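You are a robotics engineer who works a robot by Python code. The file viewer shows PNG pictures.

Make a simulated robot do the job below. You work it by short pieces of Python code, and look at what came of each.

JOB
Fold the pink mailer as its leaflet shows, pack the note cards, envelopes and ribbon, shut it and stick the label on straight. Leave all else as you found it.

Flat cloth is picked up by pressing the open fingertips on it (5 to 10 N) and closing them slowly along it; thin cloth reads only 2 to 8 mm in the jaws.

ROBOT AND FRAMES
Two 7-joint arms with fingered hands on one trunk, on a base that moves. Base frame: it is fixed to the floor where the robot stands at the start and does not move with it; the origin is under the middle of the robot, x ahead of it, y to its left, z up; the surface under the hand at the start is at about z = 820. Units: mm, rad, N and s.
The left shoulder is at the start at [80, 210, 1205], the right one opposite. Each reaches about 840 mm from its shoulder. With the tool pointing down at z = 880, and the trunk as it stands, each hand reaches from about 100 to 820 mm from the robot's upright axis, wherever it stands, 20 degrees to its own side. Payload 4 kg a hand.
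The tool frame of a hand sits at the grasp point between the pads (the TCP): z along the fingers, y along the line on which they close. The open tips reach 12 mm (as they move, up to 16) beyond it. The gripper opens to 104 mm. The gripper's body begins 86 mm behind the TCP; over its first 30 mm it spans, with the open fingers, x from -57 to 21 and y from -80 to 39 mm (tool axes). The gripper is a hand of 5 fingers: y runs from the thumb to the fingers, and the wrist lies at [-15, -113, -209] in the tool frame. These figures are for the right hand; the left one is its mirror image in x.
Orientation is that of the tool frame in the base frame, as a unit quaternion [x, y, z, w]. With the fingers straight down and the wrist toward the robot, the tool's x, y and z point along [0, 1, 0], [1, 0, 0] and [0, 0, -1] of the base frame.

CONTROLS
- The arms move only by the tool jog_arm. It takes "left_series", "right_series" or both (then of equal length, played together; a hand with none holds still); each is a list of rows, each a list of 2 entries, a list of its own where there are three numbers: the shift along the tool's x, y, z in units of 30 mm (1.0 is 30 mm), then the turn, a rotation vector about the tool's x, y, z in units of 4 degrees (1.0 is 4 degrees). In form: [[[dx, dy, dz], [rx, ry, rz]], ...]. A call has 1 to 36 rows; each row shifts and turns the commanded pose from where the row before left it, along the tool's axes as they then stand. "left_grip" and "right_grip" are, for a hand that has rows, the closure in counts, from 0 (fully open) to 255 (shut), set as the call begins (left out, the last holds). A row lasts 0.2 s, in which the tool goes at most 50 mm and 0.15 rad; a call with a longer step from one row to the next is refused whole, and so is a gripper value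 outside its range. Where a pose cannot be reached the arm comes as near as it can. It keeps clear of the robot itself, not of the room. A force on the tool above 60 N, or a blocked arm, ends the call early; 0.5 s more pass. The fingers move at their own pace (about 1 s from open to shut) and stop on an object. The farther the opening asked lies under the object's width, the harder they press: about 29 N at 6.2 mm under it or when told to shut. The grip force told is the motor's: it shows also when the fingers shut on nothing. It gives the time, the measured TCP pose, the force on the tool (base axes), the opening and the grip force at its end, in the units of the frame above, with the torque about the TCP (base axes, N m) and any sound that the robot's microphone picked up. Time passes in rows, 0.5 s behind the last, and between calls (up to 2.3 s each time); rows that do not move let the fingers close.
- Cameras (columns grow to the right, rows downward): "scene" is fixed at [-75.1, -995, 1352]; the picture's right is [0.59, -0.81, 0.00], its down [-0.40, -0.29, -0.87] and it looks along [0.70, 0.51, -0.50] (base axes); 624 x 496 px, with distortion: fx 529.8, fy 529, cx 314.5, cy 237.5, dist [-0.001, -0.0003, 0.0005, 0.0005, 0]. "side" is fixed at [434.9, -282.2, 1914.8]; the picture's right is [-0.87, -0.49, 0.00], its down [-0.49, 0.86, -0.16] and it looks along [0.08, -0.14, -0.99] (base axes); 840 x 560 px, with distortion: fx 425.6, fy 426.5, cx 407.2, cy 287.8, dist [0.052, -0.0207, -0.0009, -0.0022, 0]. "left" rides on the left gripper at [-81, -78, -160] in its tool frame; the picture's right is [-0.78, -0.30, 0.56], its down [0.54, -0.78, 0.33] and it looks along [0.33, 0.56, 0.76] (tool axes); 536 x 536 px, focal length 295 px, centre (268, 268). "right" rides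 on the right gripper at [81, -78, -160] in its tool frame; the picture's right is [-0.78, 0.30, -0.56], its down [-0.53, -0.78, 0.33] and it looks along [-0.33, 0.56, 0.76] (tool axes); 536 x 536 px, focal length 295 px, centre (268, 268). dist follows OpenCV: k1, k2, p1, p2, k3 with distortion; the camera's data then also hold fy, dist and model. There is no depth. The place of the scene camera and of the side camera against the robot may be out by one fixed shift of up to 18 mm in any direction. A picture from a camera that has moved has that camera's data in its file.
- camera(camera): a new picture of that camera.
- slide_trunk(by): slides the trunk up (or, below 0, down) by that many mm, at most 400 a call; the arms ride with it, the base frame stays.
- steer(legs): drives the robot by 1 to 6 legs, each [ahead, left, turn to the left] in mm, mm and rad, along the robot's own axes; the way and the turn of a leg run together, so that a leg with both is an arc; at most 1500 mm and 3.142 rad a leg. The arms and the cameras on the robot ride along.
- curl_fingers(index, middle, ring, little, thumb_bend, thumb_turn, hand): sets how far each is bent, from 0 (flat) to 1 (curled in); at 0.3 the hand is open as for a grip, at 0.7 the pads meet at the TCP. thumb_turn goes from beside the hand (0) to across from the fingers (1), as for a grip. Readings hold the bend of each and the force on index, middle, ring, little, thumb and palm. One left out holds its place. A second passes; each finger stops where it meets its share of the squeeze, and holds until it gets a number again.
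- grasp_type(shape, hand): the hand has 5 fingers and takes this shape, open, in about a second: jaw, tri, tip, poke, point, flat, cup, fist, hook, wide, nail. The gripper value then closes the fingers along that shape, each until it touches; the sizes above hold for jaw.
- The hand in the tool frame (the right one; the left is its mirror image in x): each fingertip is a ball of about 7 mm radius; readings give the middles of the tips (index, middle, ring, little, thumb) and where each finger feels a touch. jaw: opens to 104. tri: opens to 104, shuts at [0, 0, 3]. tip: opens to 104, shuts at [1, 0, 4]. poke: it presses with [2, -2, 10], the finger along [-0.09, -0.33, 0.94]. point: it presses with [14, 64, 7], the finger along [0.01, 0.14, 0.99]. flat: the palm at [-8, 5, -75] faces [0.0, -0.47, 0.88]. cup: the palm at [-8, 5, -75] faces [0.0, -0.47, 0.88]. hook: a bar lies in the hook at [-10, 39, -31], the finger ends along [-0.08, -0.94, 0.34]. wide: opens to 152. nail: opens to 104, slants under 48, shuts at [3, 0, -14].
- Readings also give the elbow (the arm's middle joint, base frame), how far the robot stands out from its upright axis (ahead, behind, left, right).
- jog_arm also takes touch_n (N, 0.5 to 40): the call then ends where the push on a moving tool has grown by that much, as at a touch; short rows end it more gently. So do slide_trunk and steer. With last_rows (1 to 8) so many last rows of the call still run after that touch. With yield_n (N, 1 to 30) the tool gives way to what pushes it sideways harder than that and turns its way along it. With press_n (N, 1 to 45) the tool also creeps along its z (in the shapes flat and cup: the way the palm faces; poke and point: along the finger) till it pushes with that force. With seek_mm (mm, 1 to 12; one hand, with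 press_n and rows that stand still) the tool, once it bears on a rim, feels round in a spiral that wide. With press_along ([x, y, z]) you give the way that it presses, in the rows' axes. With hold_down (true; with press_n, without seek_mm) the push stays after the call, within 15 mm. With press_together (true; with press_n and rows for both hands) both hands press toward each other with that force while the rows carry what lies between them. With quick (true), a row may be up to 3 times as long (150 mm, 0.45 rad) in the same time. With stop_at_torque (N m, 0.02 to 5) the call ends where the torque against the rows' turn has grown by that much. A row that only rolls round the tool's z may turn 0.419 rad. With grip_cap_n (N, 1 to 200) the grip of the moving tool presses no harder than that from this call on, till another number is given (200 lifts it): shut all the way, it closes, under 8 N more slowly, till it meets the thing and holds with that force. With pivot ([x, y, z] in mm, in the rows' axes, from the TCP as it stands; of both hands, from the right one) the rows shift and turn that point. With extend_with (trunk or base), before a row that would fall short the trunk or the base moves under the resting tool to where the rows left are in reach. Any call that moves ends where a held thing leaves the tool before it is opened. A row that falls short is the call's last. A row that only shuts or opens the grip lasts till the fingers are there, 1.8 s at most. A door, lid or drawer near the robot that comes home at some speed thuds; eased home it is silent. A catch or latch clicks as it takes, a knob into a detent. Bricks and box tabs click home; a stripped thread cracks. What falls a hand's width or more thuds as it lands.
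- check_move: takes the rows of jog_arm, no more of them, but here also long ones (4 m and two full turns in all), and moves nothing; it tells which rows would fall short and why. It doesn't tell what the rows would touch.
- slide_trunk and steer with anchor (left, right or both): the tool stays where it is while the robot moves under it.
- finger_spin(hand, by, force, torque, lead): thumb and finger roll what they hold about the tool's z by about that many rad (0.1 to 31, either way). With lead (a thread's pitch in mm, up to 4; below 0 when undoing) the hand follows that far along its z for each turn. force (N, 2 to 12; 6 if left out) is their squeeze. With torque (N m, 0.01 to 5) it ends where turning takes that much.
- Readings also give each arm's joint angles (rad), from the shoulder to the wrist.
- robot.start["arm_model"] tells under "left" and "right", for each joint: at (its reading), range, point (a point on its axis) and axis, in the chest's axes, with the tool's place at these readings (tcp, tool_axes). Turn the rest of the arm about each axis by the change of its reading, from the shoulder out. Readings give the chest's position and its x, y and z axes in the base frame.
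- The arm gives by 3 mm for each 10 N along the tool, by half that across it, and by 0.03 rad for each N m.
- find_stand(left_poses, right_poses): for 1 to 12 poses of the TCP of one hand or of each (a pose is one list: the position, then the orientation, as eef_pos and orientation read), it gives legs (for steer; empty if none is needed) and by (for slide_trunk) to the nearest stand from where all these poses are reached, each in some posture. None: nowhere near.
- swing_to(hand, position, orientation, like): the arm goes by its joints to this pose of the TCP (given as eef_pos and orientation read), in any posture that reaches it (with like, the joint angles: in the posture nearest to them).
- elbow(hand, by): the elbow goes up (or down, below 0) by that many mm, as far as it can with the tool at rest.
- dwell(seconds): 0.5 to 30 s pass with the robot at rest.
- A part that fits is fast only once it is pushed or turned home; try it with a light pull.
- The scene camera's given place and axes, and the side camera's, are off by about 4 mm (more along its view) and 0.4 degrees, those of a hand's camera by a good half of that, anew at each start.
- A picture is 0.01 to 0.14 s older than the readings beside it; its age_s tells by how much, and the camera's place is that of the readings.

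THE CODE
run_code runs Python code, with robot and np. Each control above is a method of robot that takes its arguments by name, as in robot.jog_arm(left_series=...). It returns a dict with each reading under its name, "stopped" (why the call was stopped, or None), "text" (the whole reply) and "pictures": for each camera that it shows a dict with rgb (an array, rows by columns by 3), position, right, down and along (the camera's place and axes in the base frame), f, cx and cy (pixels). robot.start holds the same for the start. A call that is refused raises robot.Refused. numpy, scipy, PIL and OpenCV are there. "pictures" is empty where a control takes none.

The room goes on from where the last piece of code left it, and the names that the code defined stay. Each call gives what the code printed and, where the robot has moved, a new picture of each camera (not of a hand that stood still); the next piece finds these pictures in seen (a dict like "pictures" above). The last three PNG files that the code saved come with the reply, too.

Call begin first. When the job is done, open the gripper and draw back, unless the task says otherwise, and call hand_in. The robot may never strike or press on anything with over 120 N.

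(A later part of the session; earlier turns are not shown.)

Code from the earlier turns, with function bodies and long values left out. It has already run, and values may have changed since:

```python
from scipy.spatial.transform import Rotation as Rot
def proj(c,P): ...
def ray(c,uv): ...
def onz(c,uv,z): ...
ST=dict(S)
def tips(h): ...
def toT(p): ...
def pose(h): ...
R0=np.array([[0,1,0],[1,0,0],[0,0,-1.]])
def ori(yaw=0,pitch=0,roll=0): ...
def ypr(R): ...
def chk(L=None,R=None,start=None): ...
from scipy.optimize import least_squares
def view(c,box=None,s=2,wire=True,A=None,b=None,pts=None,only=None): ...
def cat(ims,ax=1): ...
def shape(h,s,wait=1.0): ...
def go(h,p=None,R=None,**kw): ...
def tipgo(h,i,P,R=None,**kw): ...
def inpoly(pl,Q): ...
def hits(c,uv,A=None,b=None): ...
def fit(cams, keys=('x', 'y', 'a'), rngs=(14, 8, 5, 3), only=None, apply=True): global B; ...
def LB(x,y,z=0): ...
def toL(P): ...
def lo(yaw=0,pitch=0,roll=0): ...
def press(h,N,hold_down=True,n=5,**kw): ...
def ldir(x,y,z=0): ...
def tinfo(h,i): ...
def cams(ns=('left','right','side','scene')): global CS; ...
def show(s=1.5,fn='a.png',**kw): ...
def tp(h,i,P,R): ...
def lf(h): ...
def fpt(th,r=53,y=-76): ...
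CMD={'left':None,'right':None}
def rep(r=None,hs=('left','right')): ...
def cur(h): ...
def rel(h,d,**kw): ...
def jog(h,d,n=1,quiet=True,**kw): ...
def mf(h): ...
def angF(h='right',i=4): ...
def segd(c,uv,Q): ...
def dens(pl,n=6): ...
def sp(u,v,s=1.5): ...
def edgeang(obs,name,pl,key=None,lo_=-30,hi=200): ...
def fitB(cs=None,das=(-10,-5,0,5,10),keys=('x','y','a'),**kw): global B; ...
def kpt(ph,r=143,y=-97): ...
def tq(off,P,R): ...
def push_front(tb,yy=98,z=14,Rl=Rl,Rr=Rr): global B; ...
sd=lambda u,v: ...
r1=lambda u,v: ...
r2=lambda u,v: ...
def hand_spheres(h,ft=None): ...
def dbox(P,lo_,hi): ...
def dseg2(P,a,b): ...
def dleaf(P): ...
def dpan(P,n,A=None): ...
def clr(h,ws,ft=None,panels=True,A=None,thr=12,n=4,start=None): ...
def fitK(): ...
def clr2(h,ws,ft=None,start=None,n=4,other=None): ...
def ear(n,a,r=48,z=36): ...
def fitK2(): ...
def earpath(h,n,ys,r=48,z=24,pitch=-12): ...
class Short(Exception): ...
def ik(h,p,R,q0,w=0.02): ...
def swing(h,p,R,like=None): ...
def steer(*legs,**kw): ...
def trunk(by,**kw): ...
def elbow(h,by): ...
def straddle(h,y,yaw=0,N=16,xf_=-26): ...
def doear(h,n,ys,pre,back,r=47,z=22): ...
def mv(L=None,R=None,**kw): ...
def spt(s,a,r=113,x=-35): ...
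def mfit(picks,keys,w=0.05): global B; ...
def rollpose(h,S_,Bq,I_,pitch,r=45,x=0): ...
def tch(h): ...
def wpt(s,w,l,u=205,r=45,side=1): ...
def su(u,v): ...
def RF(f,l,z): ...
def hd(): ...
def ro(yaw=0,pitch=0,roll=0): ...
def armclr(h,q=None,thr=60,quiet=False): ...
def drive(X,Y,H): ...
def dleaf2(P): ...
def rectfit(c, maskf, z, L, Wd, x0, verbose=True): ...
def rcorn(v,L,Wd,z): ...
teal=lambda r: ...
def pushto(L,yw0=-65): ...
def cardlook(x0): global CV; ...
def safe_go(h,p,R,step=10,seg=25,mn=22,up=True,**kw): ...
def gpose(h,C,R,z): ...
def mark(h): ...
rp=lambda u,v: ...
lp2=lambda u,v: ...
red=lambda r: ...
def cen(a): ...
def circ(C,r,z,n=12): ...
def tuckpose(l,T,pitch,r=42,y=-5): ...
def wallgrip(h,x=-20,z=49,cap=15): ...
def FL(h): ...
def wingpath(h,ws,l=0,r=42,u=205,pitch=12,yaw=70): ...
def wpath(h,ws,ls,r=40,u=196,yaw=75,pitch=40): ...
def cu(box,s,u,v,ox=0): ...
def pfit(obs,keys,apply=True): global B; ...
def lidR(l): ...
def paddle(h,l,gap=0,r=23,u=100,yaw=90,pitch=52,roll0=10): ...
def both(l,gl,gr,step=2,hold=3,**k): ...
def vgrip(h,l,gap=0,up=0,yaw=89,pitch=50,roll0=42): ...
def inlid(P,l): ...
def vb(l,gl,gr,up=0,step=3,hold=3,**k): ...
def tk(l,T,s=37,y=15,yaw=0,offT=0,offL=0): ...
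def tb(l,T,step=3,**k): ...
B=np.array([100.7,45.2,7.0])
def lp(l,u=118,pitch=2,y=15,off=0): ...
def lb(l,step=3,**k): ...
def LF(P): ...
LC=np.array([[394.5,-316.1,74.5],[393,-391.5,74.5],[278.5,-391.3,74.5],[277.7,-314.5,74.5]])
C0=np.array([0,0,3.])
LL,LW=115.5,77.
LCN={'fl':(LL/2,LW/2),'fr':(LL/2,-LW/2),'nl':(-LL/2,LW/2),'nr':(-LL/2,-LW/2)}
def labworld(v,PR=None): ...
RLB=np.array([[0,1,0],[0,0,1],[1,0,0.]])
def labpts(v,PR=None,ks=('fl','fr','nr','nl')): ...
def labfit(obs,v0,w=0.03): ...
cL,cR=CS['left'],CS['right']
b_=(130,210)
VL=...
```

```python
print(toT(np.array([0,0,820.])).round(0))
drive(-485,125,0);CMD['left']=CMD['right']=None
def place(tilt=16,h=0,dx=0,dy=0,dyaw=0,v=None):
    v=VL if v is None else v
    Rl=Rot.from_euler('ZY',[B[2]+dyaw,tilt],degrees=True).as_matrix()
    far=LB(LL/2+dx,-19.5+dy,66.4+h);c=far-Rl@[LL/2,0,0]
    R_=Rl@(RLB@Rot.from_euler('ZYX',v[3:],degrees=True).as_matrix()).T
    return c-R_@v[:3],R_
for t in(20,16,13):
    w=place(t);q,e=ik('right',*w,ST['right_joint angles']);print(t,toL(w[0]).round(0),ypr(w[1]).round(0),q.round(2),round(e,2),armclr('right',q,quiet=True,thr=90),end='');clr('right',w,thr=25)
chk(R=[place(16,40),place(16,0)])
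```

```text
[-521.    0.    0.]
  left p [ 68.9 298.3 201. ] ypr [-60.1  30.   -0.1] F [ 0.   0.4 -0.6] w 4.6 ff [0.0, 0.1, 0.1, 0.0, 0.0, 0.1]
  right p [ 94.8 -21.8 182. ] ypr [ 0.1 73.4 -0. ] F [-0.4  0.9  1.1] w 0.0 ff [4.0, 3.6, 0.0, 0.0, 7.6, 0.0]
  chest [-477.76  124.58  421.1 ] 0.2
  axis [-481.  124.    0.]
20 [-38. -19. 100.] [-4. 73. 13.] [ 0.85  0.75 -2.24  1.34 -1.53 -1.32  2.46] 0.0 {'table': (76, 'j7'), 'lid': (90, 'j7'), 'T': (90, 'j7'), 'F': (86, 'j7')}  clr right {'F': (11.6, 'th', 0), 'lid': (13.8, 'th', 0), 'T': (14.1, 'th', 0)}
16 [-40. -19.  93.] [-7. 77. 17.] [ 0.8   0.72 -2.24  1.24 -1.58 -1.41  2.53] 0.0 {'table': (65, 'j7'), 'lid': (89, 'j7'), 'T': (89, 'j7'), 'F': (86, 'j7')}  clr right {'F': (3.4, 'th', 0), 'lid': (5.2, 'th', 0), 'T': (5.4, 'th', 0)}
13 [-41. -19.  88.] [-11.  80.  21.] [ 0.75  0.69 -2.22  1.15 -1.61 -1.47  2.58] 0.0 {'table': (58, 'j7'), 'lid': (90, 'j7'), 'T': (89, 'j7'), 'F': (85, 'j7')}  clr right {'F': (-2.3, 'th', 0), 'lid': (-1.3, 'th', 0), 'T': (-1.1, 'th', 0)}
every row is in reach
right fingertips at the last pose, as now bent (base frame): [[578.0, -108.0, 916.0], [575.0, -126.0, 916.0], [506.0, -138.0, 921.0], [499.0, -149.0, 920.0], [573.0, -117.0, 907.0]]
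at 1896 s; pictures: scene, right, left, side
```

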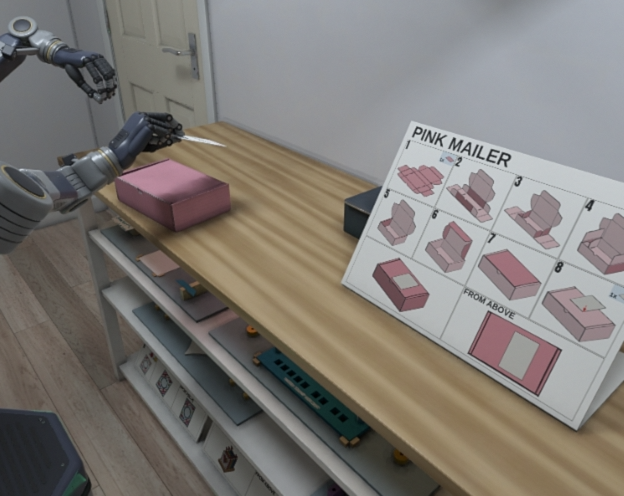

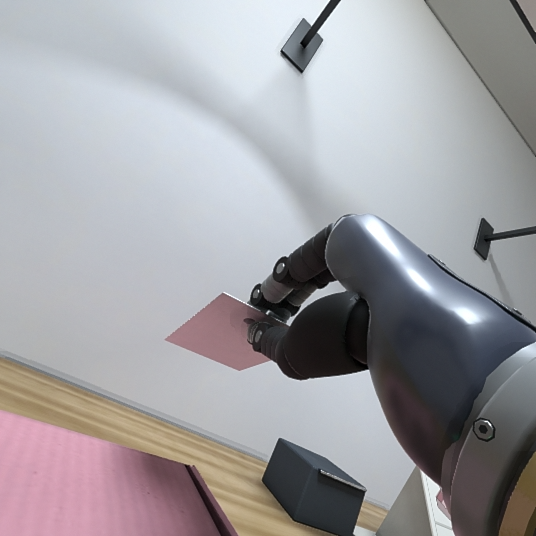

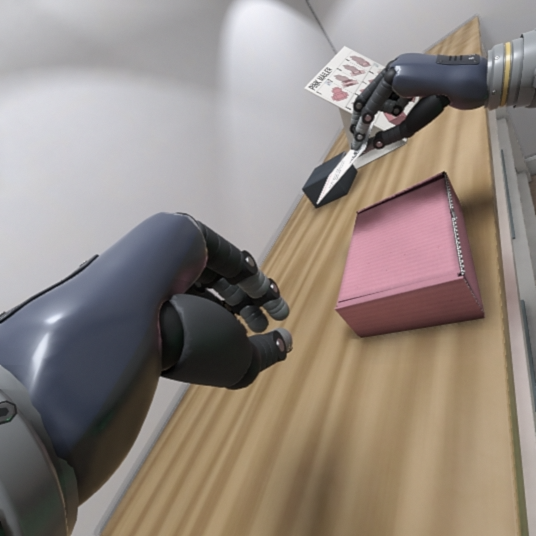

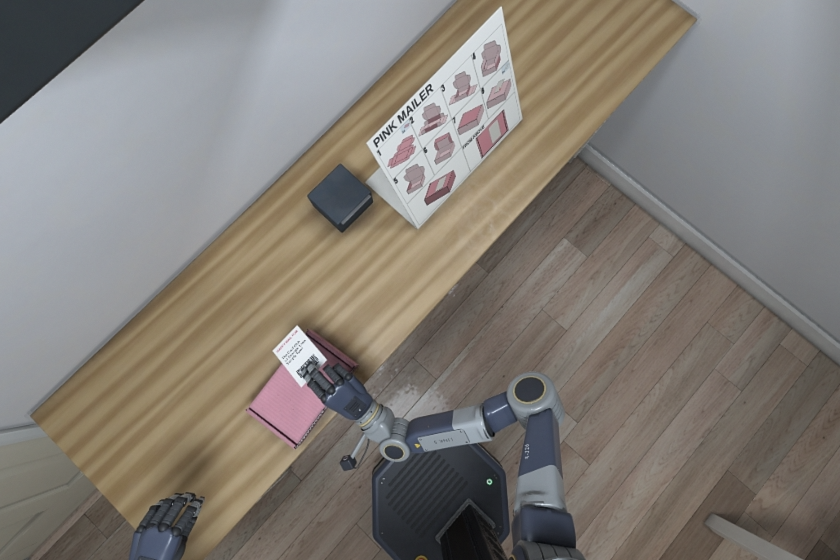

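```python
shape('left','poke');print(ST['left_fingertips'])
r=mv(R=[place(17,60),place(17,25)],step=6,quiet=True,hold=1)
r=mv(L=[(LB(40,130,170),lo(-70,12))],step=12,quiet=True,hold=3,soft=True);rep(r);armclr('left')
cams()
for cs in(['left'],['side'],['scene']): fit([CS[c] for c in cs],keys=('x','y','a'),only=['SR','F','K','SL','BL','BR'],apply=False)
LP=labpts(VL)
cat([view(CS['left'],(236,100,536,400),s=2.7,pts=LP,only=['lid','BL','BR','F','SL']),view(CS['right'],(60,230,360,530),s=2.7,pts=LP,only=['lid','BL','BR','F'])]).save('a.png')
```

```text
[[-2.2, -1.3, 2.9], [8.8, -4.0, -46.8], [25.3, -6.9, -55.2], [36.8, -7.8, -61.4], [-6.3, -3.4, -41.1]]
  left p [122.  178.9 170.1] ypr [-62.4  12.    0. ] F [-0.4  0.4  0.1] w 0.1 ff [0.0, 0.0, 0.2, 0.0, 0.1, 0.0]
  right p [ 61.5  21.9 119.8] ypr [-6.2 76.2 16.1] F [-0.   1.  -0.7] w 0.0 ff [4.1, 3.2, 0.1, 0.1, 7.5, 0.0]
  arm left {} elbow [-196.  384.  206.] wrist [ 60. 325. 352.]
fit {'x': 98.4, 'y': 42.0, 'a': 7.3} med 0.81 {'SR': 1, 'F': 23, 'K': 25, 'SL': 38, 'BR': 10}
fit {'x': 98.2, 'y': 47.3, 'a': 6.3} med 1.42 {'SR': 12, 'F': 27, 'K': 41, 'SL': 43, 'BL': 26}
fit {'x': 98.1, 'y': 45.1, 'a': 7.9} med 0.65 {'SR': 13, 'F': 8, 'K': 43, 'BR': 1}
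at 1905 s; pictures: scene, right, left, side, a.png
```

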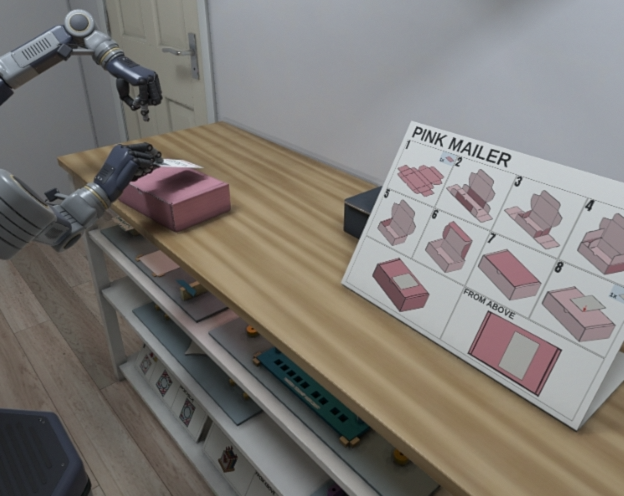

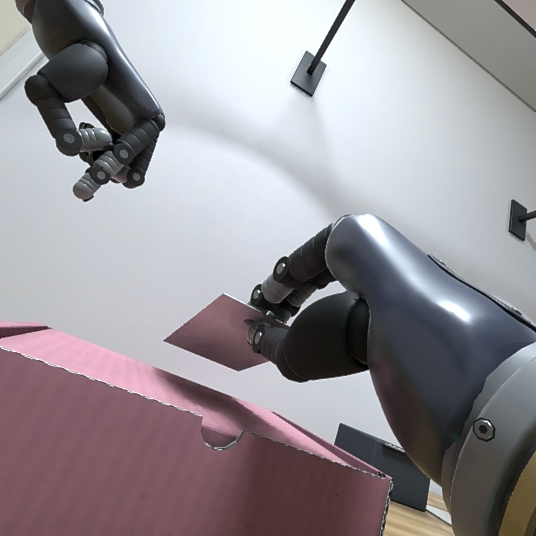

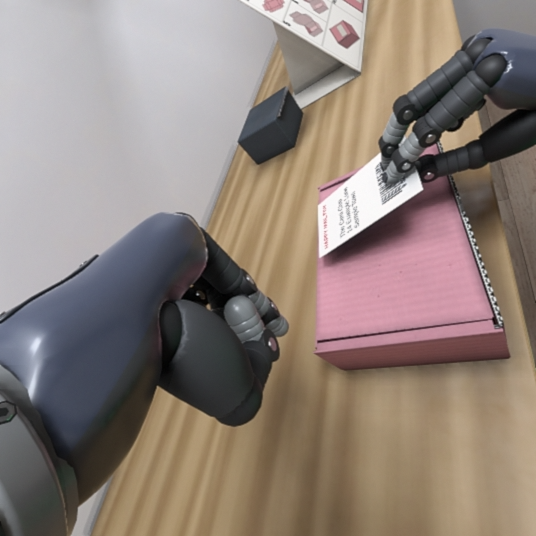

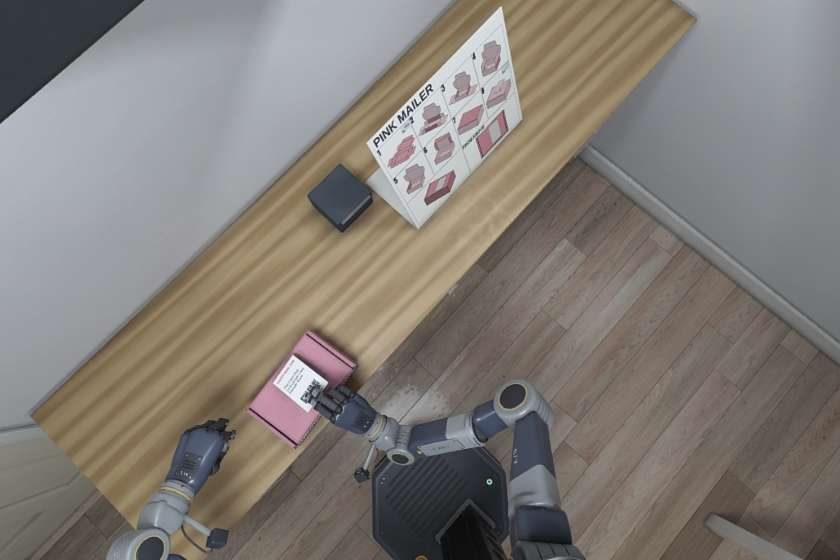

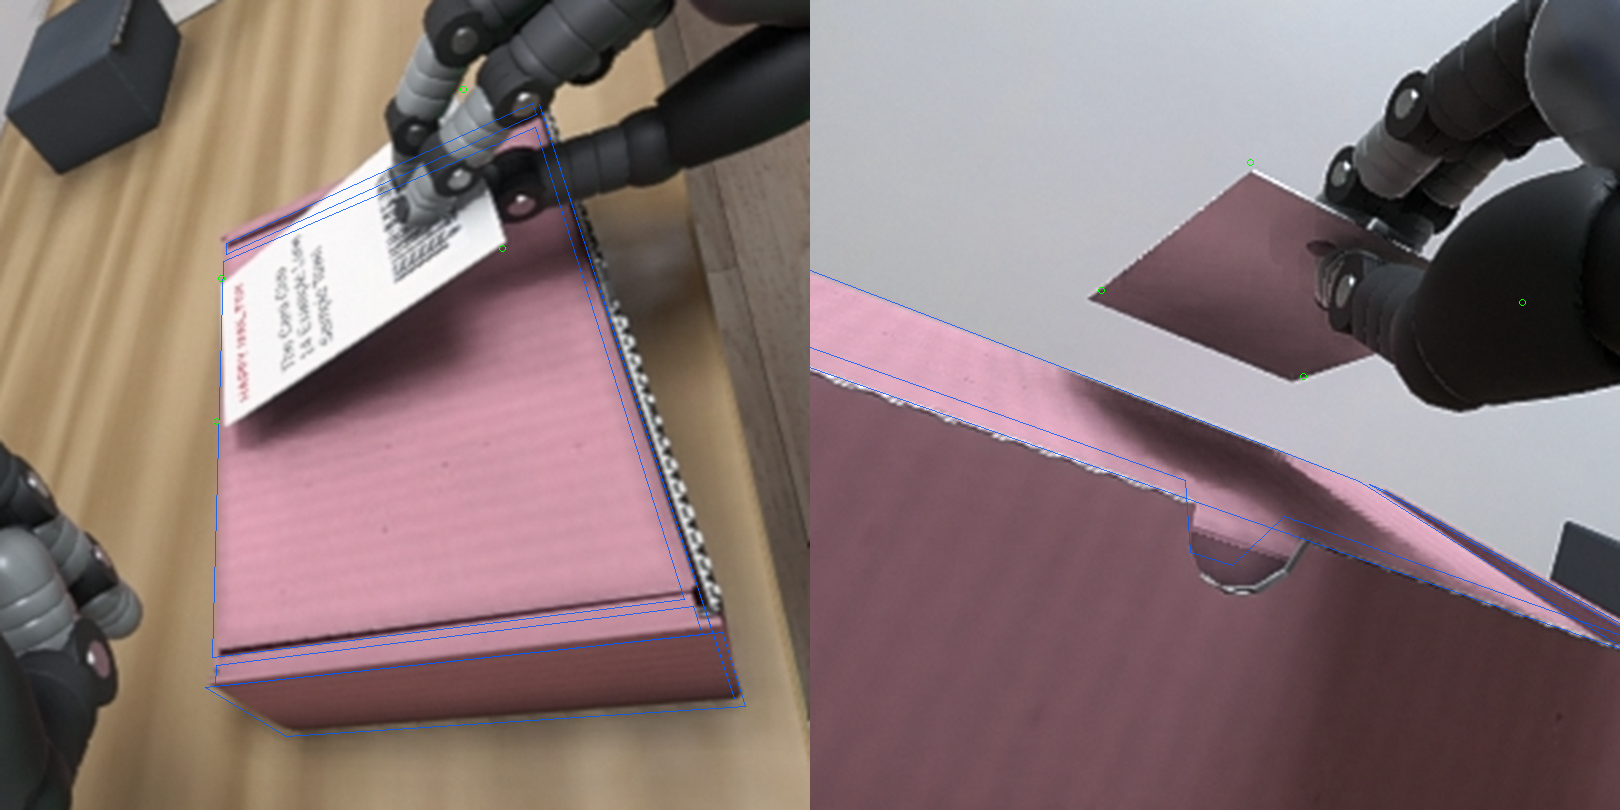

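```python
def relfit(obsB,obsL,v0):
    # obsB: (cam,[pt] or [pt,pt],uv) in box frame; obsL: (cam,key,uv). label pose v=(x,y,z,yaw,pitch,roll) in box frame
    cs=list({id(o[0]):o[0] for o in obsB}.values());ix={id(c):i for i,c in enumerate(cs)}
    def W(c,P,x):
        d=x[6+6*ix[id(c)]:12+6*ix[id(c)]];Q=np.array([LB(*p) for p in P])-c['position'];return c['position']+Rot.from_rotvec(np.radians(d[3:])).apply(Q)+d[:3]
    def lab(v,ks): return v[:3]+Rot.from_euler('ZYX',v[3:6],degrees=True).apply([[*LCN[k],0] for k in ks])
    def res(x):
        o=[]
        for c,P,uv in obsB+[(c,lab(x,k.split('-')),uv) for c,k,uv in obsL]:
            Q=W(c,P,x)
            if len(Q)==1: o+=list((proj(c,Q)[0]-uv)*np.linalg.norm(Q[0]-c['position'])/c['f'])
            else: nn=np.cross(ray(c,uv)[0],Q[1]-Q[0]);o.append((Q[0]-c['position'])@nn/np.linalg.norm(nn))
        return np.r_[o,x[6:]*np.tile([.2,.2,.2,1.2,1.2,1.2],len(cs)),(x[:6]-v0)*0.01]
    s=least_squares(res,np.r_[v0,np.zeros(6*len(cs))]);n=len(s.fun)-len(s.x)
    print('label in box',s.x[:6].round(1),'\n cams',s.x[6:].round(1),'\n res',s.fun[:n].round(1));print(lab(s.x,['fl','fr','nr','nl']).round(1));return s.x[:6]
cL,cR=CS['left'],CS['right']
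ul=lambda u,v:cu((236,100),2.7,u,v);ur=lambda u,v:cu((60,230),2.7,u,v,810)
FE=[(-72,110,64),(-72,-110,64)];KE=[(72,100,66.3),(72,-100,66.3)]
obsB=[(cL,[(74,114,64.5)],ul(215,684)),(cL,[(-74,114,64.5)],ul(724,622)),(cL,[(74,-114,64.5)],ul(222,237)),(cL,[(-74,-114,64.5)],ul(543,116)),(cL,[(-74,114,0)],ul(740,698)),(cL,[(74,114,0)],ul(292,729)),
(cR,[(-72,11,64)],ur(1194,503)),(cR,[(-72,-11,64)],ur(1307,541)),(cR,FE,ur(815,371)),(cR,FE,ur(1615,645)),(cR,KE,ur(815,272)),(cR,[(73,-103,66)],ur(1370,485))]
obsL=[(cL,'fl',ul(224,427)),(cL,'fr',ul(222,281)),(cL,'nl',ul(506,242)),(cL,'fr-nr',ul(393,141)),(cR,'fl',ur(1088,298)),(cR,'nl',ur(1252,169)),(cR,'fr',ur(1294,382)),(cR,'nl-nr',ur(1424,258)),(cR,'fr-nr',ur(1375,354))]
vB=relfit(obsB,obsL,np.array([2,-19.5,108,0,17,0.]))
print(toL(labpts(VL)).round(1))
cat([view(CS['side'],(235,320,370,455),s=6,wire=False),view(CS['scene'],(105,130,240,240),s=6,wire=False)]).save('a.png')
```

```text
label in box [  4.9 -17.7 108.    1.9  18.5  -0.8] 
 cams [-9.6 -9.8 -6.9  0.6 -2.   0.6 -1.4 -3.5 -0.9 -0.2  0.1  0.2] 
 res [-0.4 -2.   0.5  0.1  0.7  3.8  0.1 -5.2 -0.5  0.5 -1.5  0.3 -0.6 -0.  -1.2 -0.1  0.5  0.4  0.7 -0.9  0.2  0.4 -1.1 -0.7  2.   0.1  1.4  1.4  1.2  0.7  1.4
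 -0.1  0.2 -0.5 -1.3 -0.5]
[[ 58.2  22.6  89.1]
 [ 61.  -54.4  90.1]
 [-48.4 -57.9 126.9]
 [-51.3  19.  125.8]]
[[ 57.1  18.7  91.4]
 [ 57.2 -58.3  91.3]
 [-53.4 -58.3 124.8]
 [-53.4  18.7 124.9]]
at 1905 s; pictures: a.png
```

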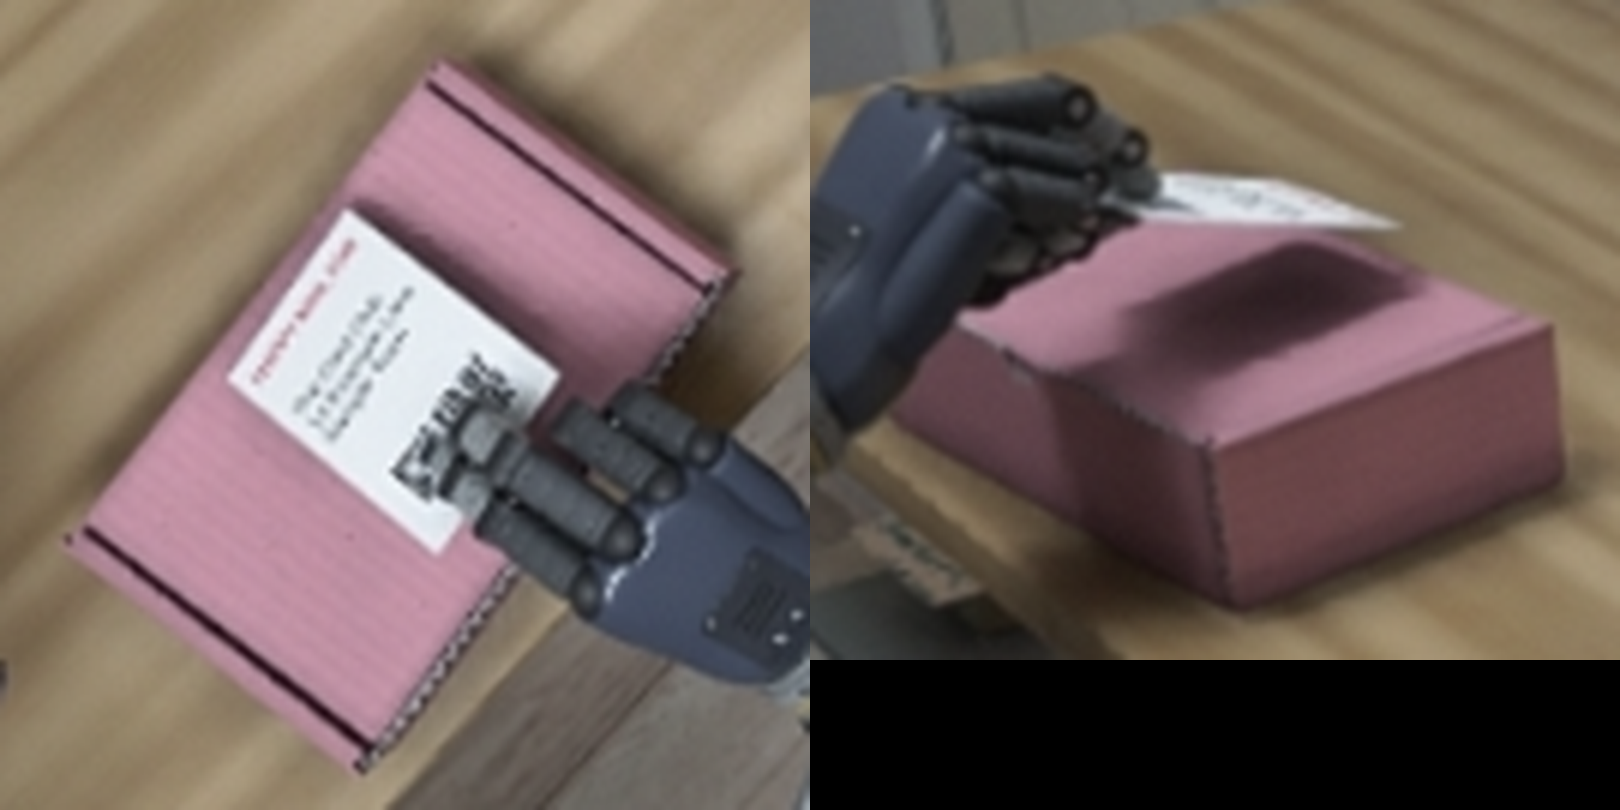

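```python
cS,cC=CS['side'],CS['scene'];us=lambda u,v:cu((235,320),6,u,v);uc=lambda u,v:cu((105,130),6,u,v,810)
oB=[o for i,o in enumerate(obsB) if i not in(2,3)]+[(cL,KE,ul(222,250)),(cL,[(-72,110,64),(-72,-110,64)],ul(586,240)),
(cS,[(74,114,64.5)],us(63,540)),(cS,[(-74,114,64.5)],us(358,775)),(cS,[(74,-114,64.5)],us(436,60)),(cS,[(-74,-114,64.5)],us(733,271)),
(cC,[(-74,-114,64.5)],uc(1213,447)),(cC,[(74,-114,64.5)],uc(1553,325)),(cC,[(-74,-114,0)],uc(1235,608)),(cC,[(74,-114,0)],uc(1565,480))]
oL=obsL+[(cS,'fl',us(226,378)),(cS,'fr',us(347,208)),(cS,'nr',us(561,374)),(cS,'nl',us(437,554)),(cC,'fr',uc(1402,227)),(cC,'fl',uc(1300,177))]
vB=relfit(oB,oL,np.array([2,-19.5,108,0,17,0.]))
print(toL(onz(cS,[us(87,530),us(370,752),us(430,85),us(712,290)],64.5)).round(1))
print(toL(onz(cS,[us(63,540),us(358,775),us(436,60),us(733,271)],64.5)).round(1))
print(toL(onz(cS,[us(226,378),us(347,208)],90)).round(1),toL(onz(cS,[us(561,374),us(437,554)],126)).round(1))
```

```text
label in box [  2.4 -15.2 107.4   1.5  18.2  -0.2] 
 cams [-1.9 -2.  -2.9 -0.7 -0.4  0.1  0.4 -4.5 -1.3 -0.2  0.   0.1  1.9 -2.1  0.  -0.   0.3  0.   0.4 10.5 -2.5  0.3  0.8 -0.6] 
 res [-1.5 -1.3 -0.1  0.3  1.7 -0.7 -0.5 -0.4  0.2  0.1 -0.7 -0.1  0.3  0.3  0.3 -0.2  0.1 -0.1  0.1 -0.7 -0.3  2.3  0.2 -1.3 -1.5 -1.8  2.4 -0.2 -0.6  1.  -0.5
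 -0.7  1.5  0.3  0.2 -0.1 -0.2 -0.2  1.   0.1  1.3  0.   0.7  0.   0.  -0.4 -0.1  0.  -0.6 -0.   0.1 -0.8  1.1 -0.8  0.5  0.4 -0.5  0.6  4.5 -0.  -4.6 -0.4]
[[ 56.2  24.7  89.2]
 [ 58.3 -52.2  89.5]
 [-51.4 -55.  125.6]
 [-53.4  21.9 125.3]]
[[  65.   103.    64.5]
 [ -73.8  103.5   64.5]
 [  64.6 -106.9   64.5]
 [ -74.8 -108.6   64.5]]
[[  70.1  111.1   64.5]
 [ -75.3  112.5   64.5]
 [  68.8 -116.1   64.5]
 [ -77.1 -119.3   64.5]]
[[ 52.5  22.6  90. ]
 [ 55.4 -53.7  90. ]] [[-53.7 -57.6 126. ]
 [-56.4  18.5 126. ]]
at 1905 s; pictures: none, as the robot has not moved
```

```python
CO=dict(dx=0.5,dy=-5.8,dyaw=-1.8)
r=mv(R=[place(16,20,**CO),place(16,8,**CO)],step=3,quiet=True,hold=3,keep=True);rep(r,('right',))
cams()
cat([view(CS['left'],(286,130,526,380),s=3.3,wire=False),view(CS['right'],(120,270,360,450),s=3.3,wire=False)]).save('a.png')
view(CS['side'],(235,320,370,455),s=7,wire=False).save('b.png')
```

```text
right p [ 64.   17.7 101.7] ypr [-9.  77.2 17.1] F [0.1 0.8 0.4] w 0.0 ff [4.2, 3.2, 0.0, 0.0, 7.4, 0.0]
at 1907 s; pictures: scene, right, side, a.png, b.png
```

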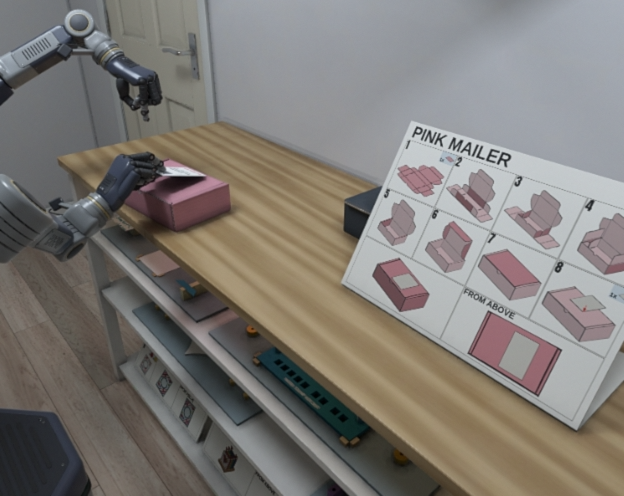

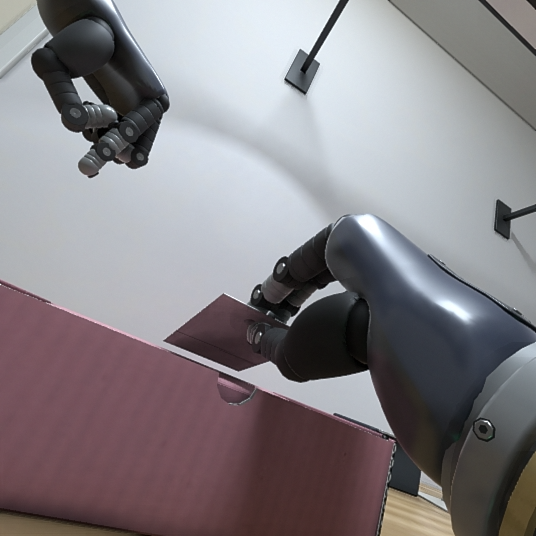

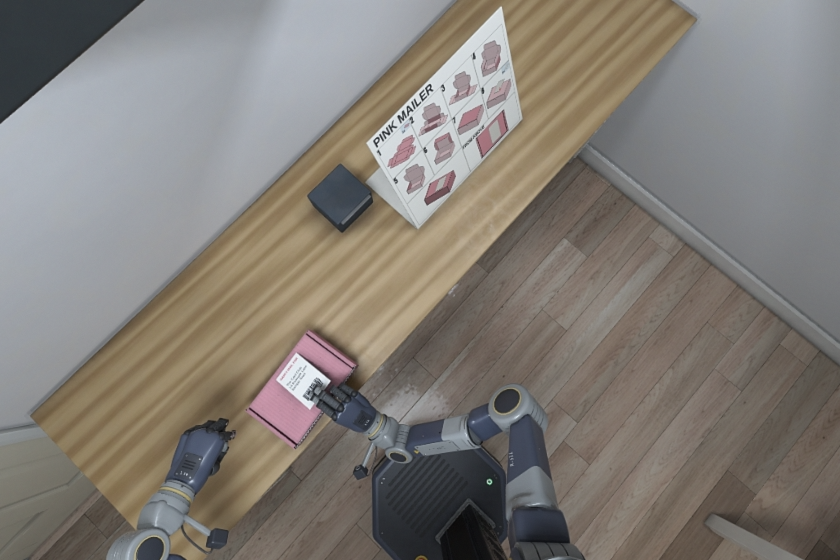

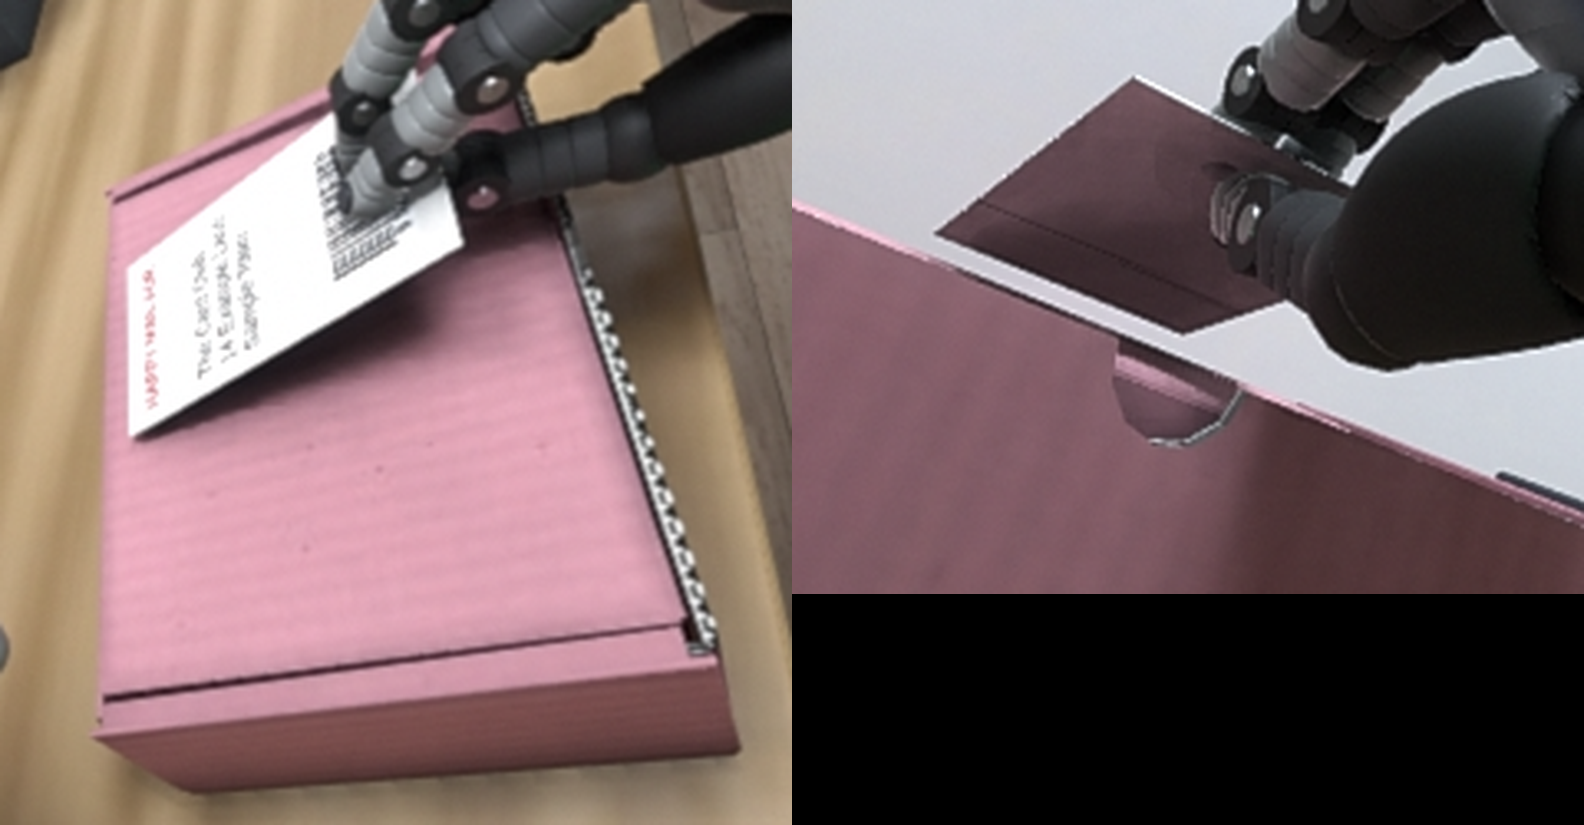

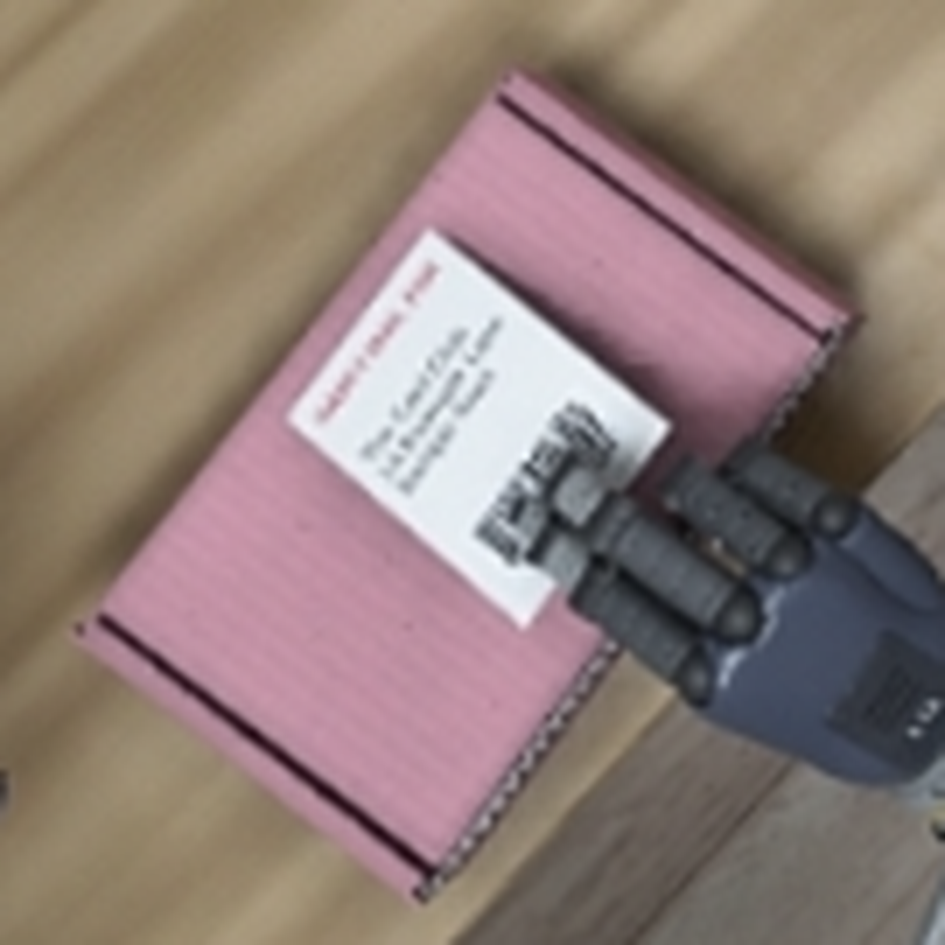

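```python
cL,cR,cS=CS['left'],CS['right'],CS['side']
ul=lambda u,v:cu((286,130),3.3,u,v);ur=lambda u,v:cu((120,270),3.3,u,v,792);us7=lambda u,v:cu((235,320),7,u,v)
oB=[(cL,[(74,114,64.5)],ul(93,736)),(cL,[(-74,114,64.5)],ul(720,660)),(cL,[(74,-114,64.5)],ul(106,192)),(cL,[(-74,114,0)],ul(741,750)),(cL,[(74,114,0)],ul(190,792)),(cL,FE,ul(566,215)),
(cR,[(-72,11,64)],ur(1117,338)),(cR,[(-72,-11,64)],ur(1244,386)),(cR,FE,ur(940,263)),(cR,FE,ur(1580,524)),
(cS,[(74,114,64.5)],us(63,540)),(cS,[(-74,114,64.5)],us(358,775)),(cS,[(74,-114,64.5)],us(436,60)),(cS,[(-74,-114,64.5)],us(733,271))]
oL=[(cL,'fl',ul(131,438)),(cL,'fr',ul(128,268)),(cL,'nl',ul(465,244)),(cL,'fr-nr',ul(333,113)),(cR,'fl',ur(933,234)),(cR,'nl',ur(1136,75)),(cR,'fr',ur(1183,335)),(cR,'nl-nr',ur(1350,184)),(cR,'fr-nr',ur(1284,301)),
(cS,'fl',us7(286,418)),(cS,'fr',us7(430,227)),(cS,'nr',us7(673,424)),(cS,'nl',us7(523,631))]
vB=relfit(oB,oL,np.array([2,-19.5,90,0,17,0.]))
print(toL(onz(cS,[us7(100,617),us7(435,876),us7(500,97),us7(828,338)],64.5)).round(1))
print(toL(onz(cS,[us7(286,418),us7(430,227)],72)).round(1),toL(onz(cS,[us7(673,424),us7(523,631)],106)).round(1))
# left finger poses for pinning
PKT=np.array(ST['left_fingertips'][0])
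RPk=lo(-90,18)
for z in(130,78):
    w=tq(PKT,LB(50,-19.5,z),RPk);q,e=ik('left',*w,ST['left_joint angles']);print(q.round(2),round(e,2),end='');clr('left',w,thr=30)
nm,C,r_=hand_spheres('left');PL=w[0]+C@w[1].T;nm2,C2,r2=hand_spheres('right');p,R=pose('right');PR=p+C2@R.T
D=np.linalg.norm(PL[:,None]-PR[None],axis=2)-r_[:,None]-r2[None];i,j=np.unravel_index(D.argmin(),D.shape);print(D.min(),nm[i],nm2[j])
chk(L=[tq(PKT,LB(50,-19.5,z),RPk) for z in(130,78)])
```

```text
label in box [  3.9 -19.3  88.5   0.5  17.4  -0.4] 
 cams [-1.3 -3.  -1.7 -0.5 -0.2  0.   1.2 -5.2 -0.1 -0.1  0.1 -0.1  1.6 -1.8  1.2 -0.1  0.3 -0.2] 
 res [-0.3 -1.4 -0.2  0.1 -0.2 -0.3  1.5  0.6  0.1 -0.5 -1.5 -0.  -0.1 -0.4  0.3  0.3  0.1 -0.7 -0.8  2.   0.2 -0.6 -1.7 -1.4  2.7 -0.3  0.3 -0.   0.1  0.1  0.5
  0.1  0.2  0.   0.2 -0.4 -0.1  0.2 -0.3 -0.1  0.   0.2  0.  -0.2 -0.1  0.5  0.7 -0.7]
[[ 58.5  19.8  71. ]
 [ 59.5 -57.2  71.5]
 [-50.8 -58.3 106. ]
 [-51.7  18.7 105.5]]
[[  65.7  102.9   64.5]
 [ -74.5  102.5   64.5]
 [  65.5 -107.1   64.5]
 [ -74.1 -108.2   64.5]]
[[ 55.2  16.5  72. ]
 [ 55.8 -60.   72. ]] [[-53.8 -61.2 106. ]
 [-54.6  16.9 106. ]]
[-0.17  1.12 -0.27  0.47  1.16 -1.24 -1.31] 0.0  clr left {}
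[-0.2   1.12 -0.22  0.3   1.17 -1.16 -1.47] 0.0  clr left {'K': (17.1, 'f0', 0), 'lid': (5.0, 'f0', 0)}
65.79969282827449 f0 f0
every row is in reach
left fingertips at the last pose, as now bent (base frame): [[660.0, -126.0, 897.0], [673.0, -109.0, 943.0], [689.0, -105.0, 950.0], [701.0, -103.0, 956.0], [657.0, -110.0, 938.0]]
at 1907 s; pictures: scene, side
```

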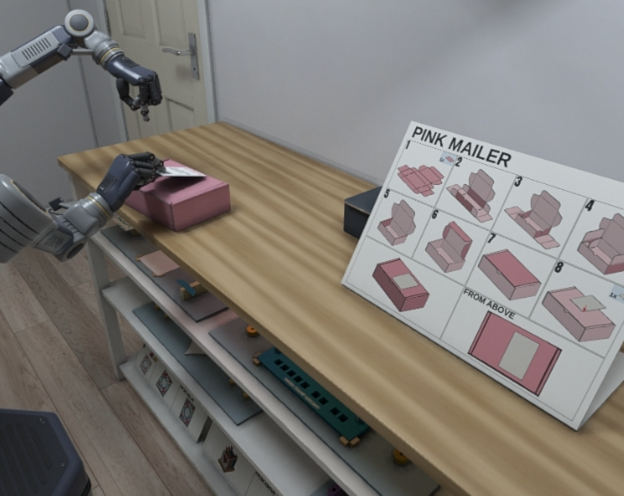

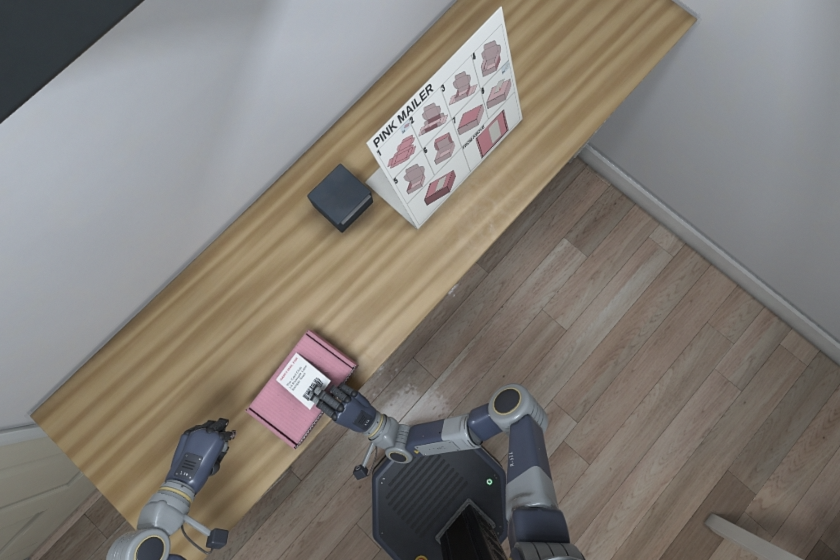

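```python
CO=dict(dx=0,dy=-6.0,dyaw=-2.1)
RPk=lo(-70,18)
r=mv(L=[tq(PKT,LB(55,30,150),RPk),tq(PKT,LB(51,-19.5,100),RPk)],step=10,quiet=True,hold=2);armclr('left')
go('right',hold=3,quiet=True,keep=True);FB={'right':FL('right')}
for h_ in(5,3.5,2.3):
    r=go('right',*place(16,h_,**CO),step=1,quiet=True,hold=3,keep=True);print(h_,FL('right')-FB['right'],ST['right_finger forces'])
go('left',*tq(PKT,LB(51,-19.5,83),RPk),step=4,quiet=True,hold=3);print(toL(tips('left')[0]).round(1))
cams()
cat([view(CS['left'],(216,180,536,500),s=2.5,wire=False),view(CS['right'],(120,230,360,450),s=3.3,wire=False)]).save('a.png')
```

```text
arm left {} elbow [-185.  314.  212.] wrist [ 85. 193. 267.]
5 [ 0.12  0.18 -0.2 ] [4.2, 3.4, 0.1, 0.0, 7.4, 0.0]
3.5 [-0.1   0.01  0.5 ] [4.3, 3.3, 0.0, 0.0, 7.5, 0.0]
2.3 [-0.36  0.35  0.1 ] [4.3, 3.4, 0.1, 0.1, 7.8, 0.0]
[ 52.1 -19.8  80.9]
at 1919 s; pictures: scene, right, left, side, a.png
```

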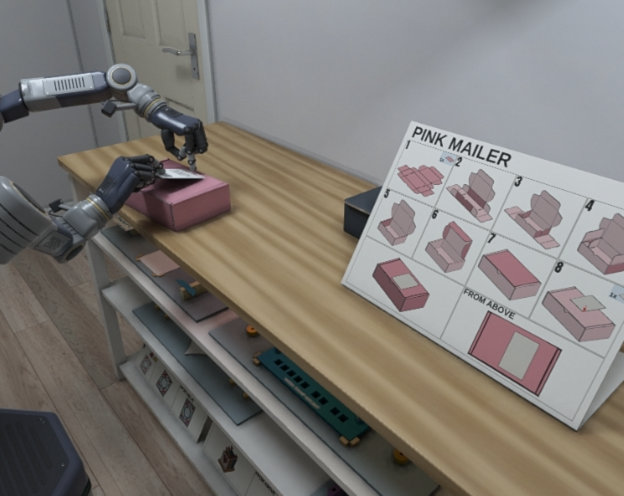

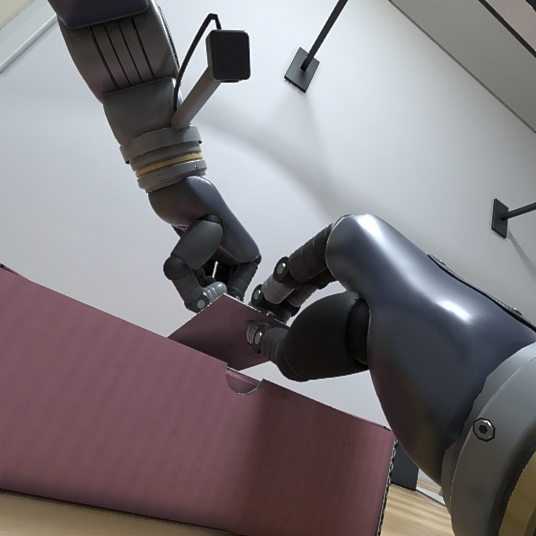

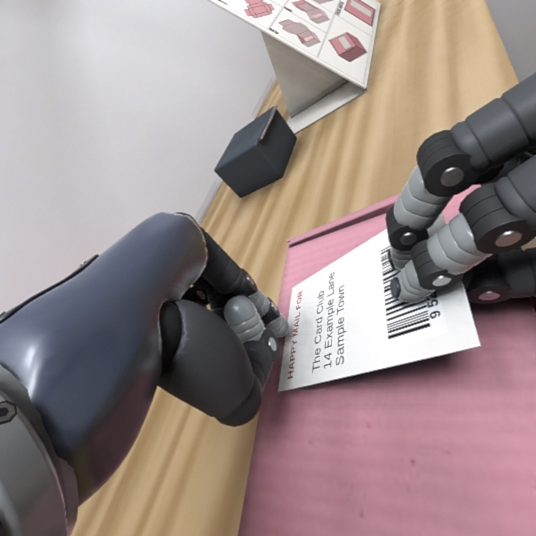

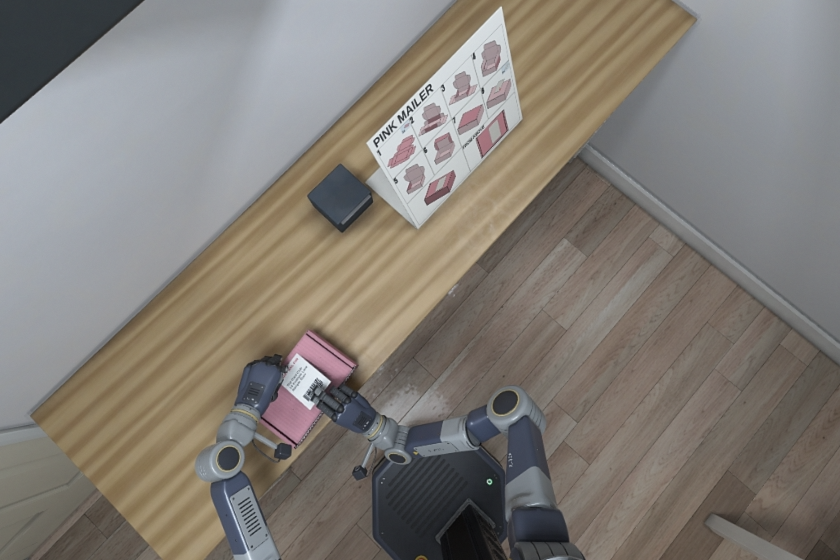

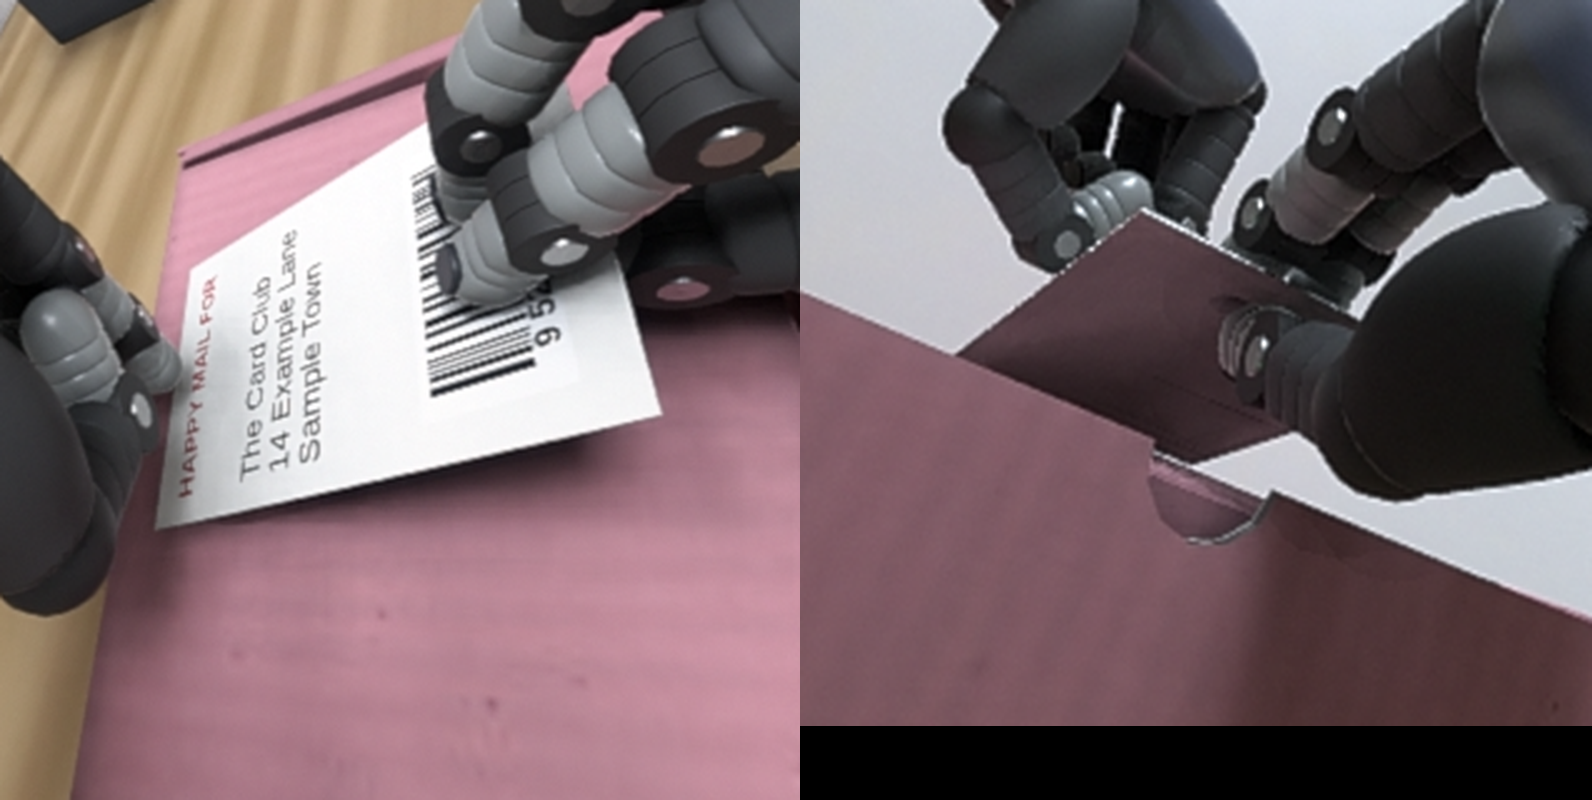

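```python
go('left',*tq(PKT,LB(48,-19.5,80.5),RPk),step=2,quiet=True,hold=4,keep=True);FB['left']=FL('left')
for z in(79,77.5,76.5,75.5,74.5,73.5):
    go('left',*tq(PKT,LB(48,-19.5,z),RPk),step=1,quiet=True,hold=3,keep=True);f=FL('left')-FB['left'];print(z,f.round(1),ST['left_finger forces'][0],toL(tips('left')[0]).round(1))
    if f[2]>1.8: break
r=go('right',hold=6,right_grip=236,quiet=True,keep=True);print(ST['right_gripper_width'],ST['right_finger forces'],toL(tips('right')[[0,1,4]]).round(1).tolist(),FL('right')-FB['right'],FL('left')-FB['left'])
cams()
cat([view(CS['left'],(216,180,536,500),s=2.5,wire=False),view(CS['right'],(120,230,360,450),s=3.3,wire=False)]).save('a.png')
```

```text
79 [ 0.4 -0.4  0.5] 0.0 [ 47.9 -20.3  78.6]
77.5 [-0.  -0.3  0.5] 0.0 [ 48.4 -19.1  75.2]
76.5 [ 0.1 -0.3  0.7] 0.4 [ 48.4 -19.5  74.7]
75.5 [ 0.4 -0.4  1.4] 1.4 [ 49.1 -21.9  74.9]
74.5 [ 1.  -0.2  2. ] 1.9 [ 49.  -21.9  74.8]
4.9 [0.1, 0.0, 0.0, 0.0, 0.2, 0.1] [[-33.4, -14.2, 103.2], [-33.3, -31.4, 102.0], [-38.5, -21.7, 85.3]] [-0.18  0.22 -0.2 ] [ 0.43 -0.56  2.4 ]
at 1927 s; pictures: scene, right, left, side, a.png
```

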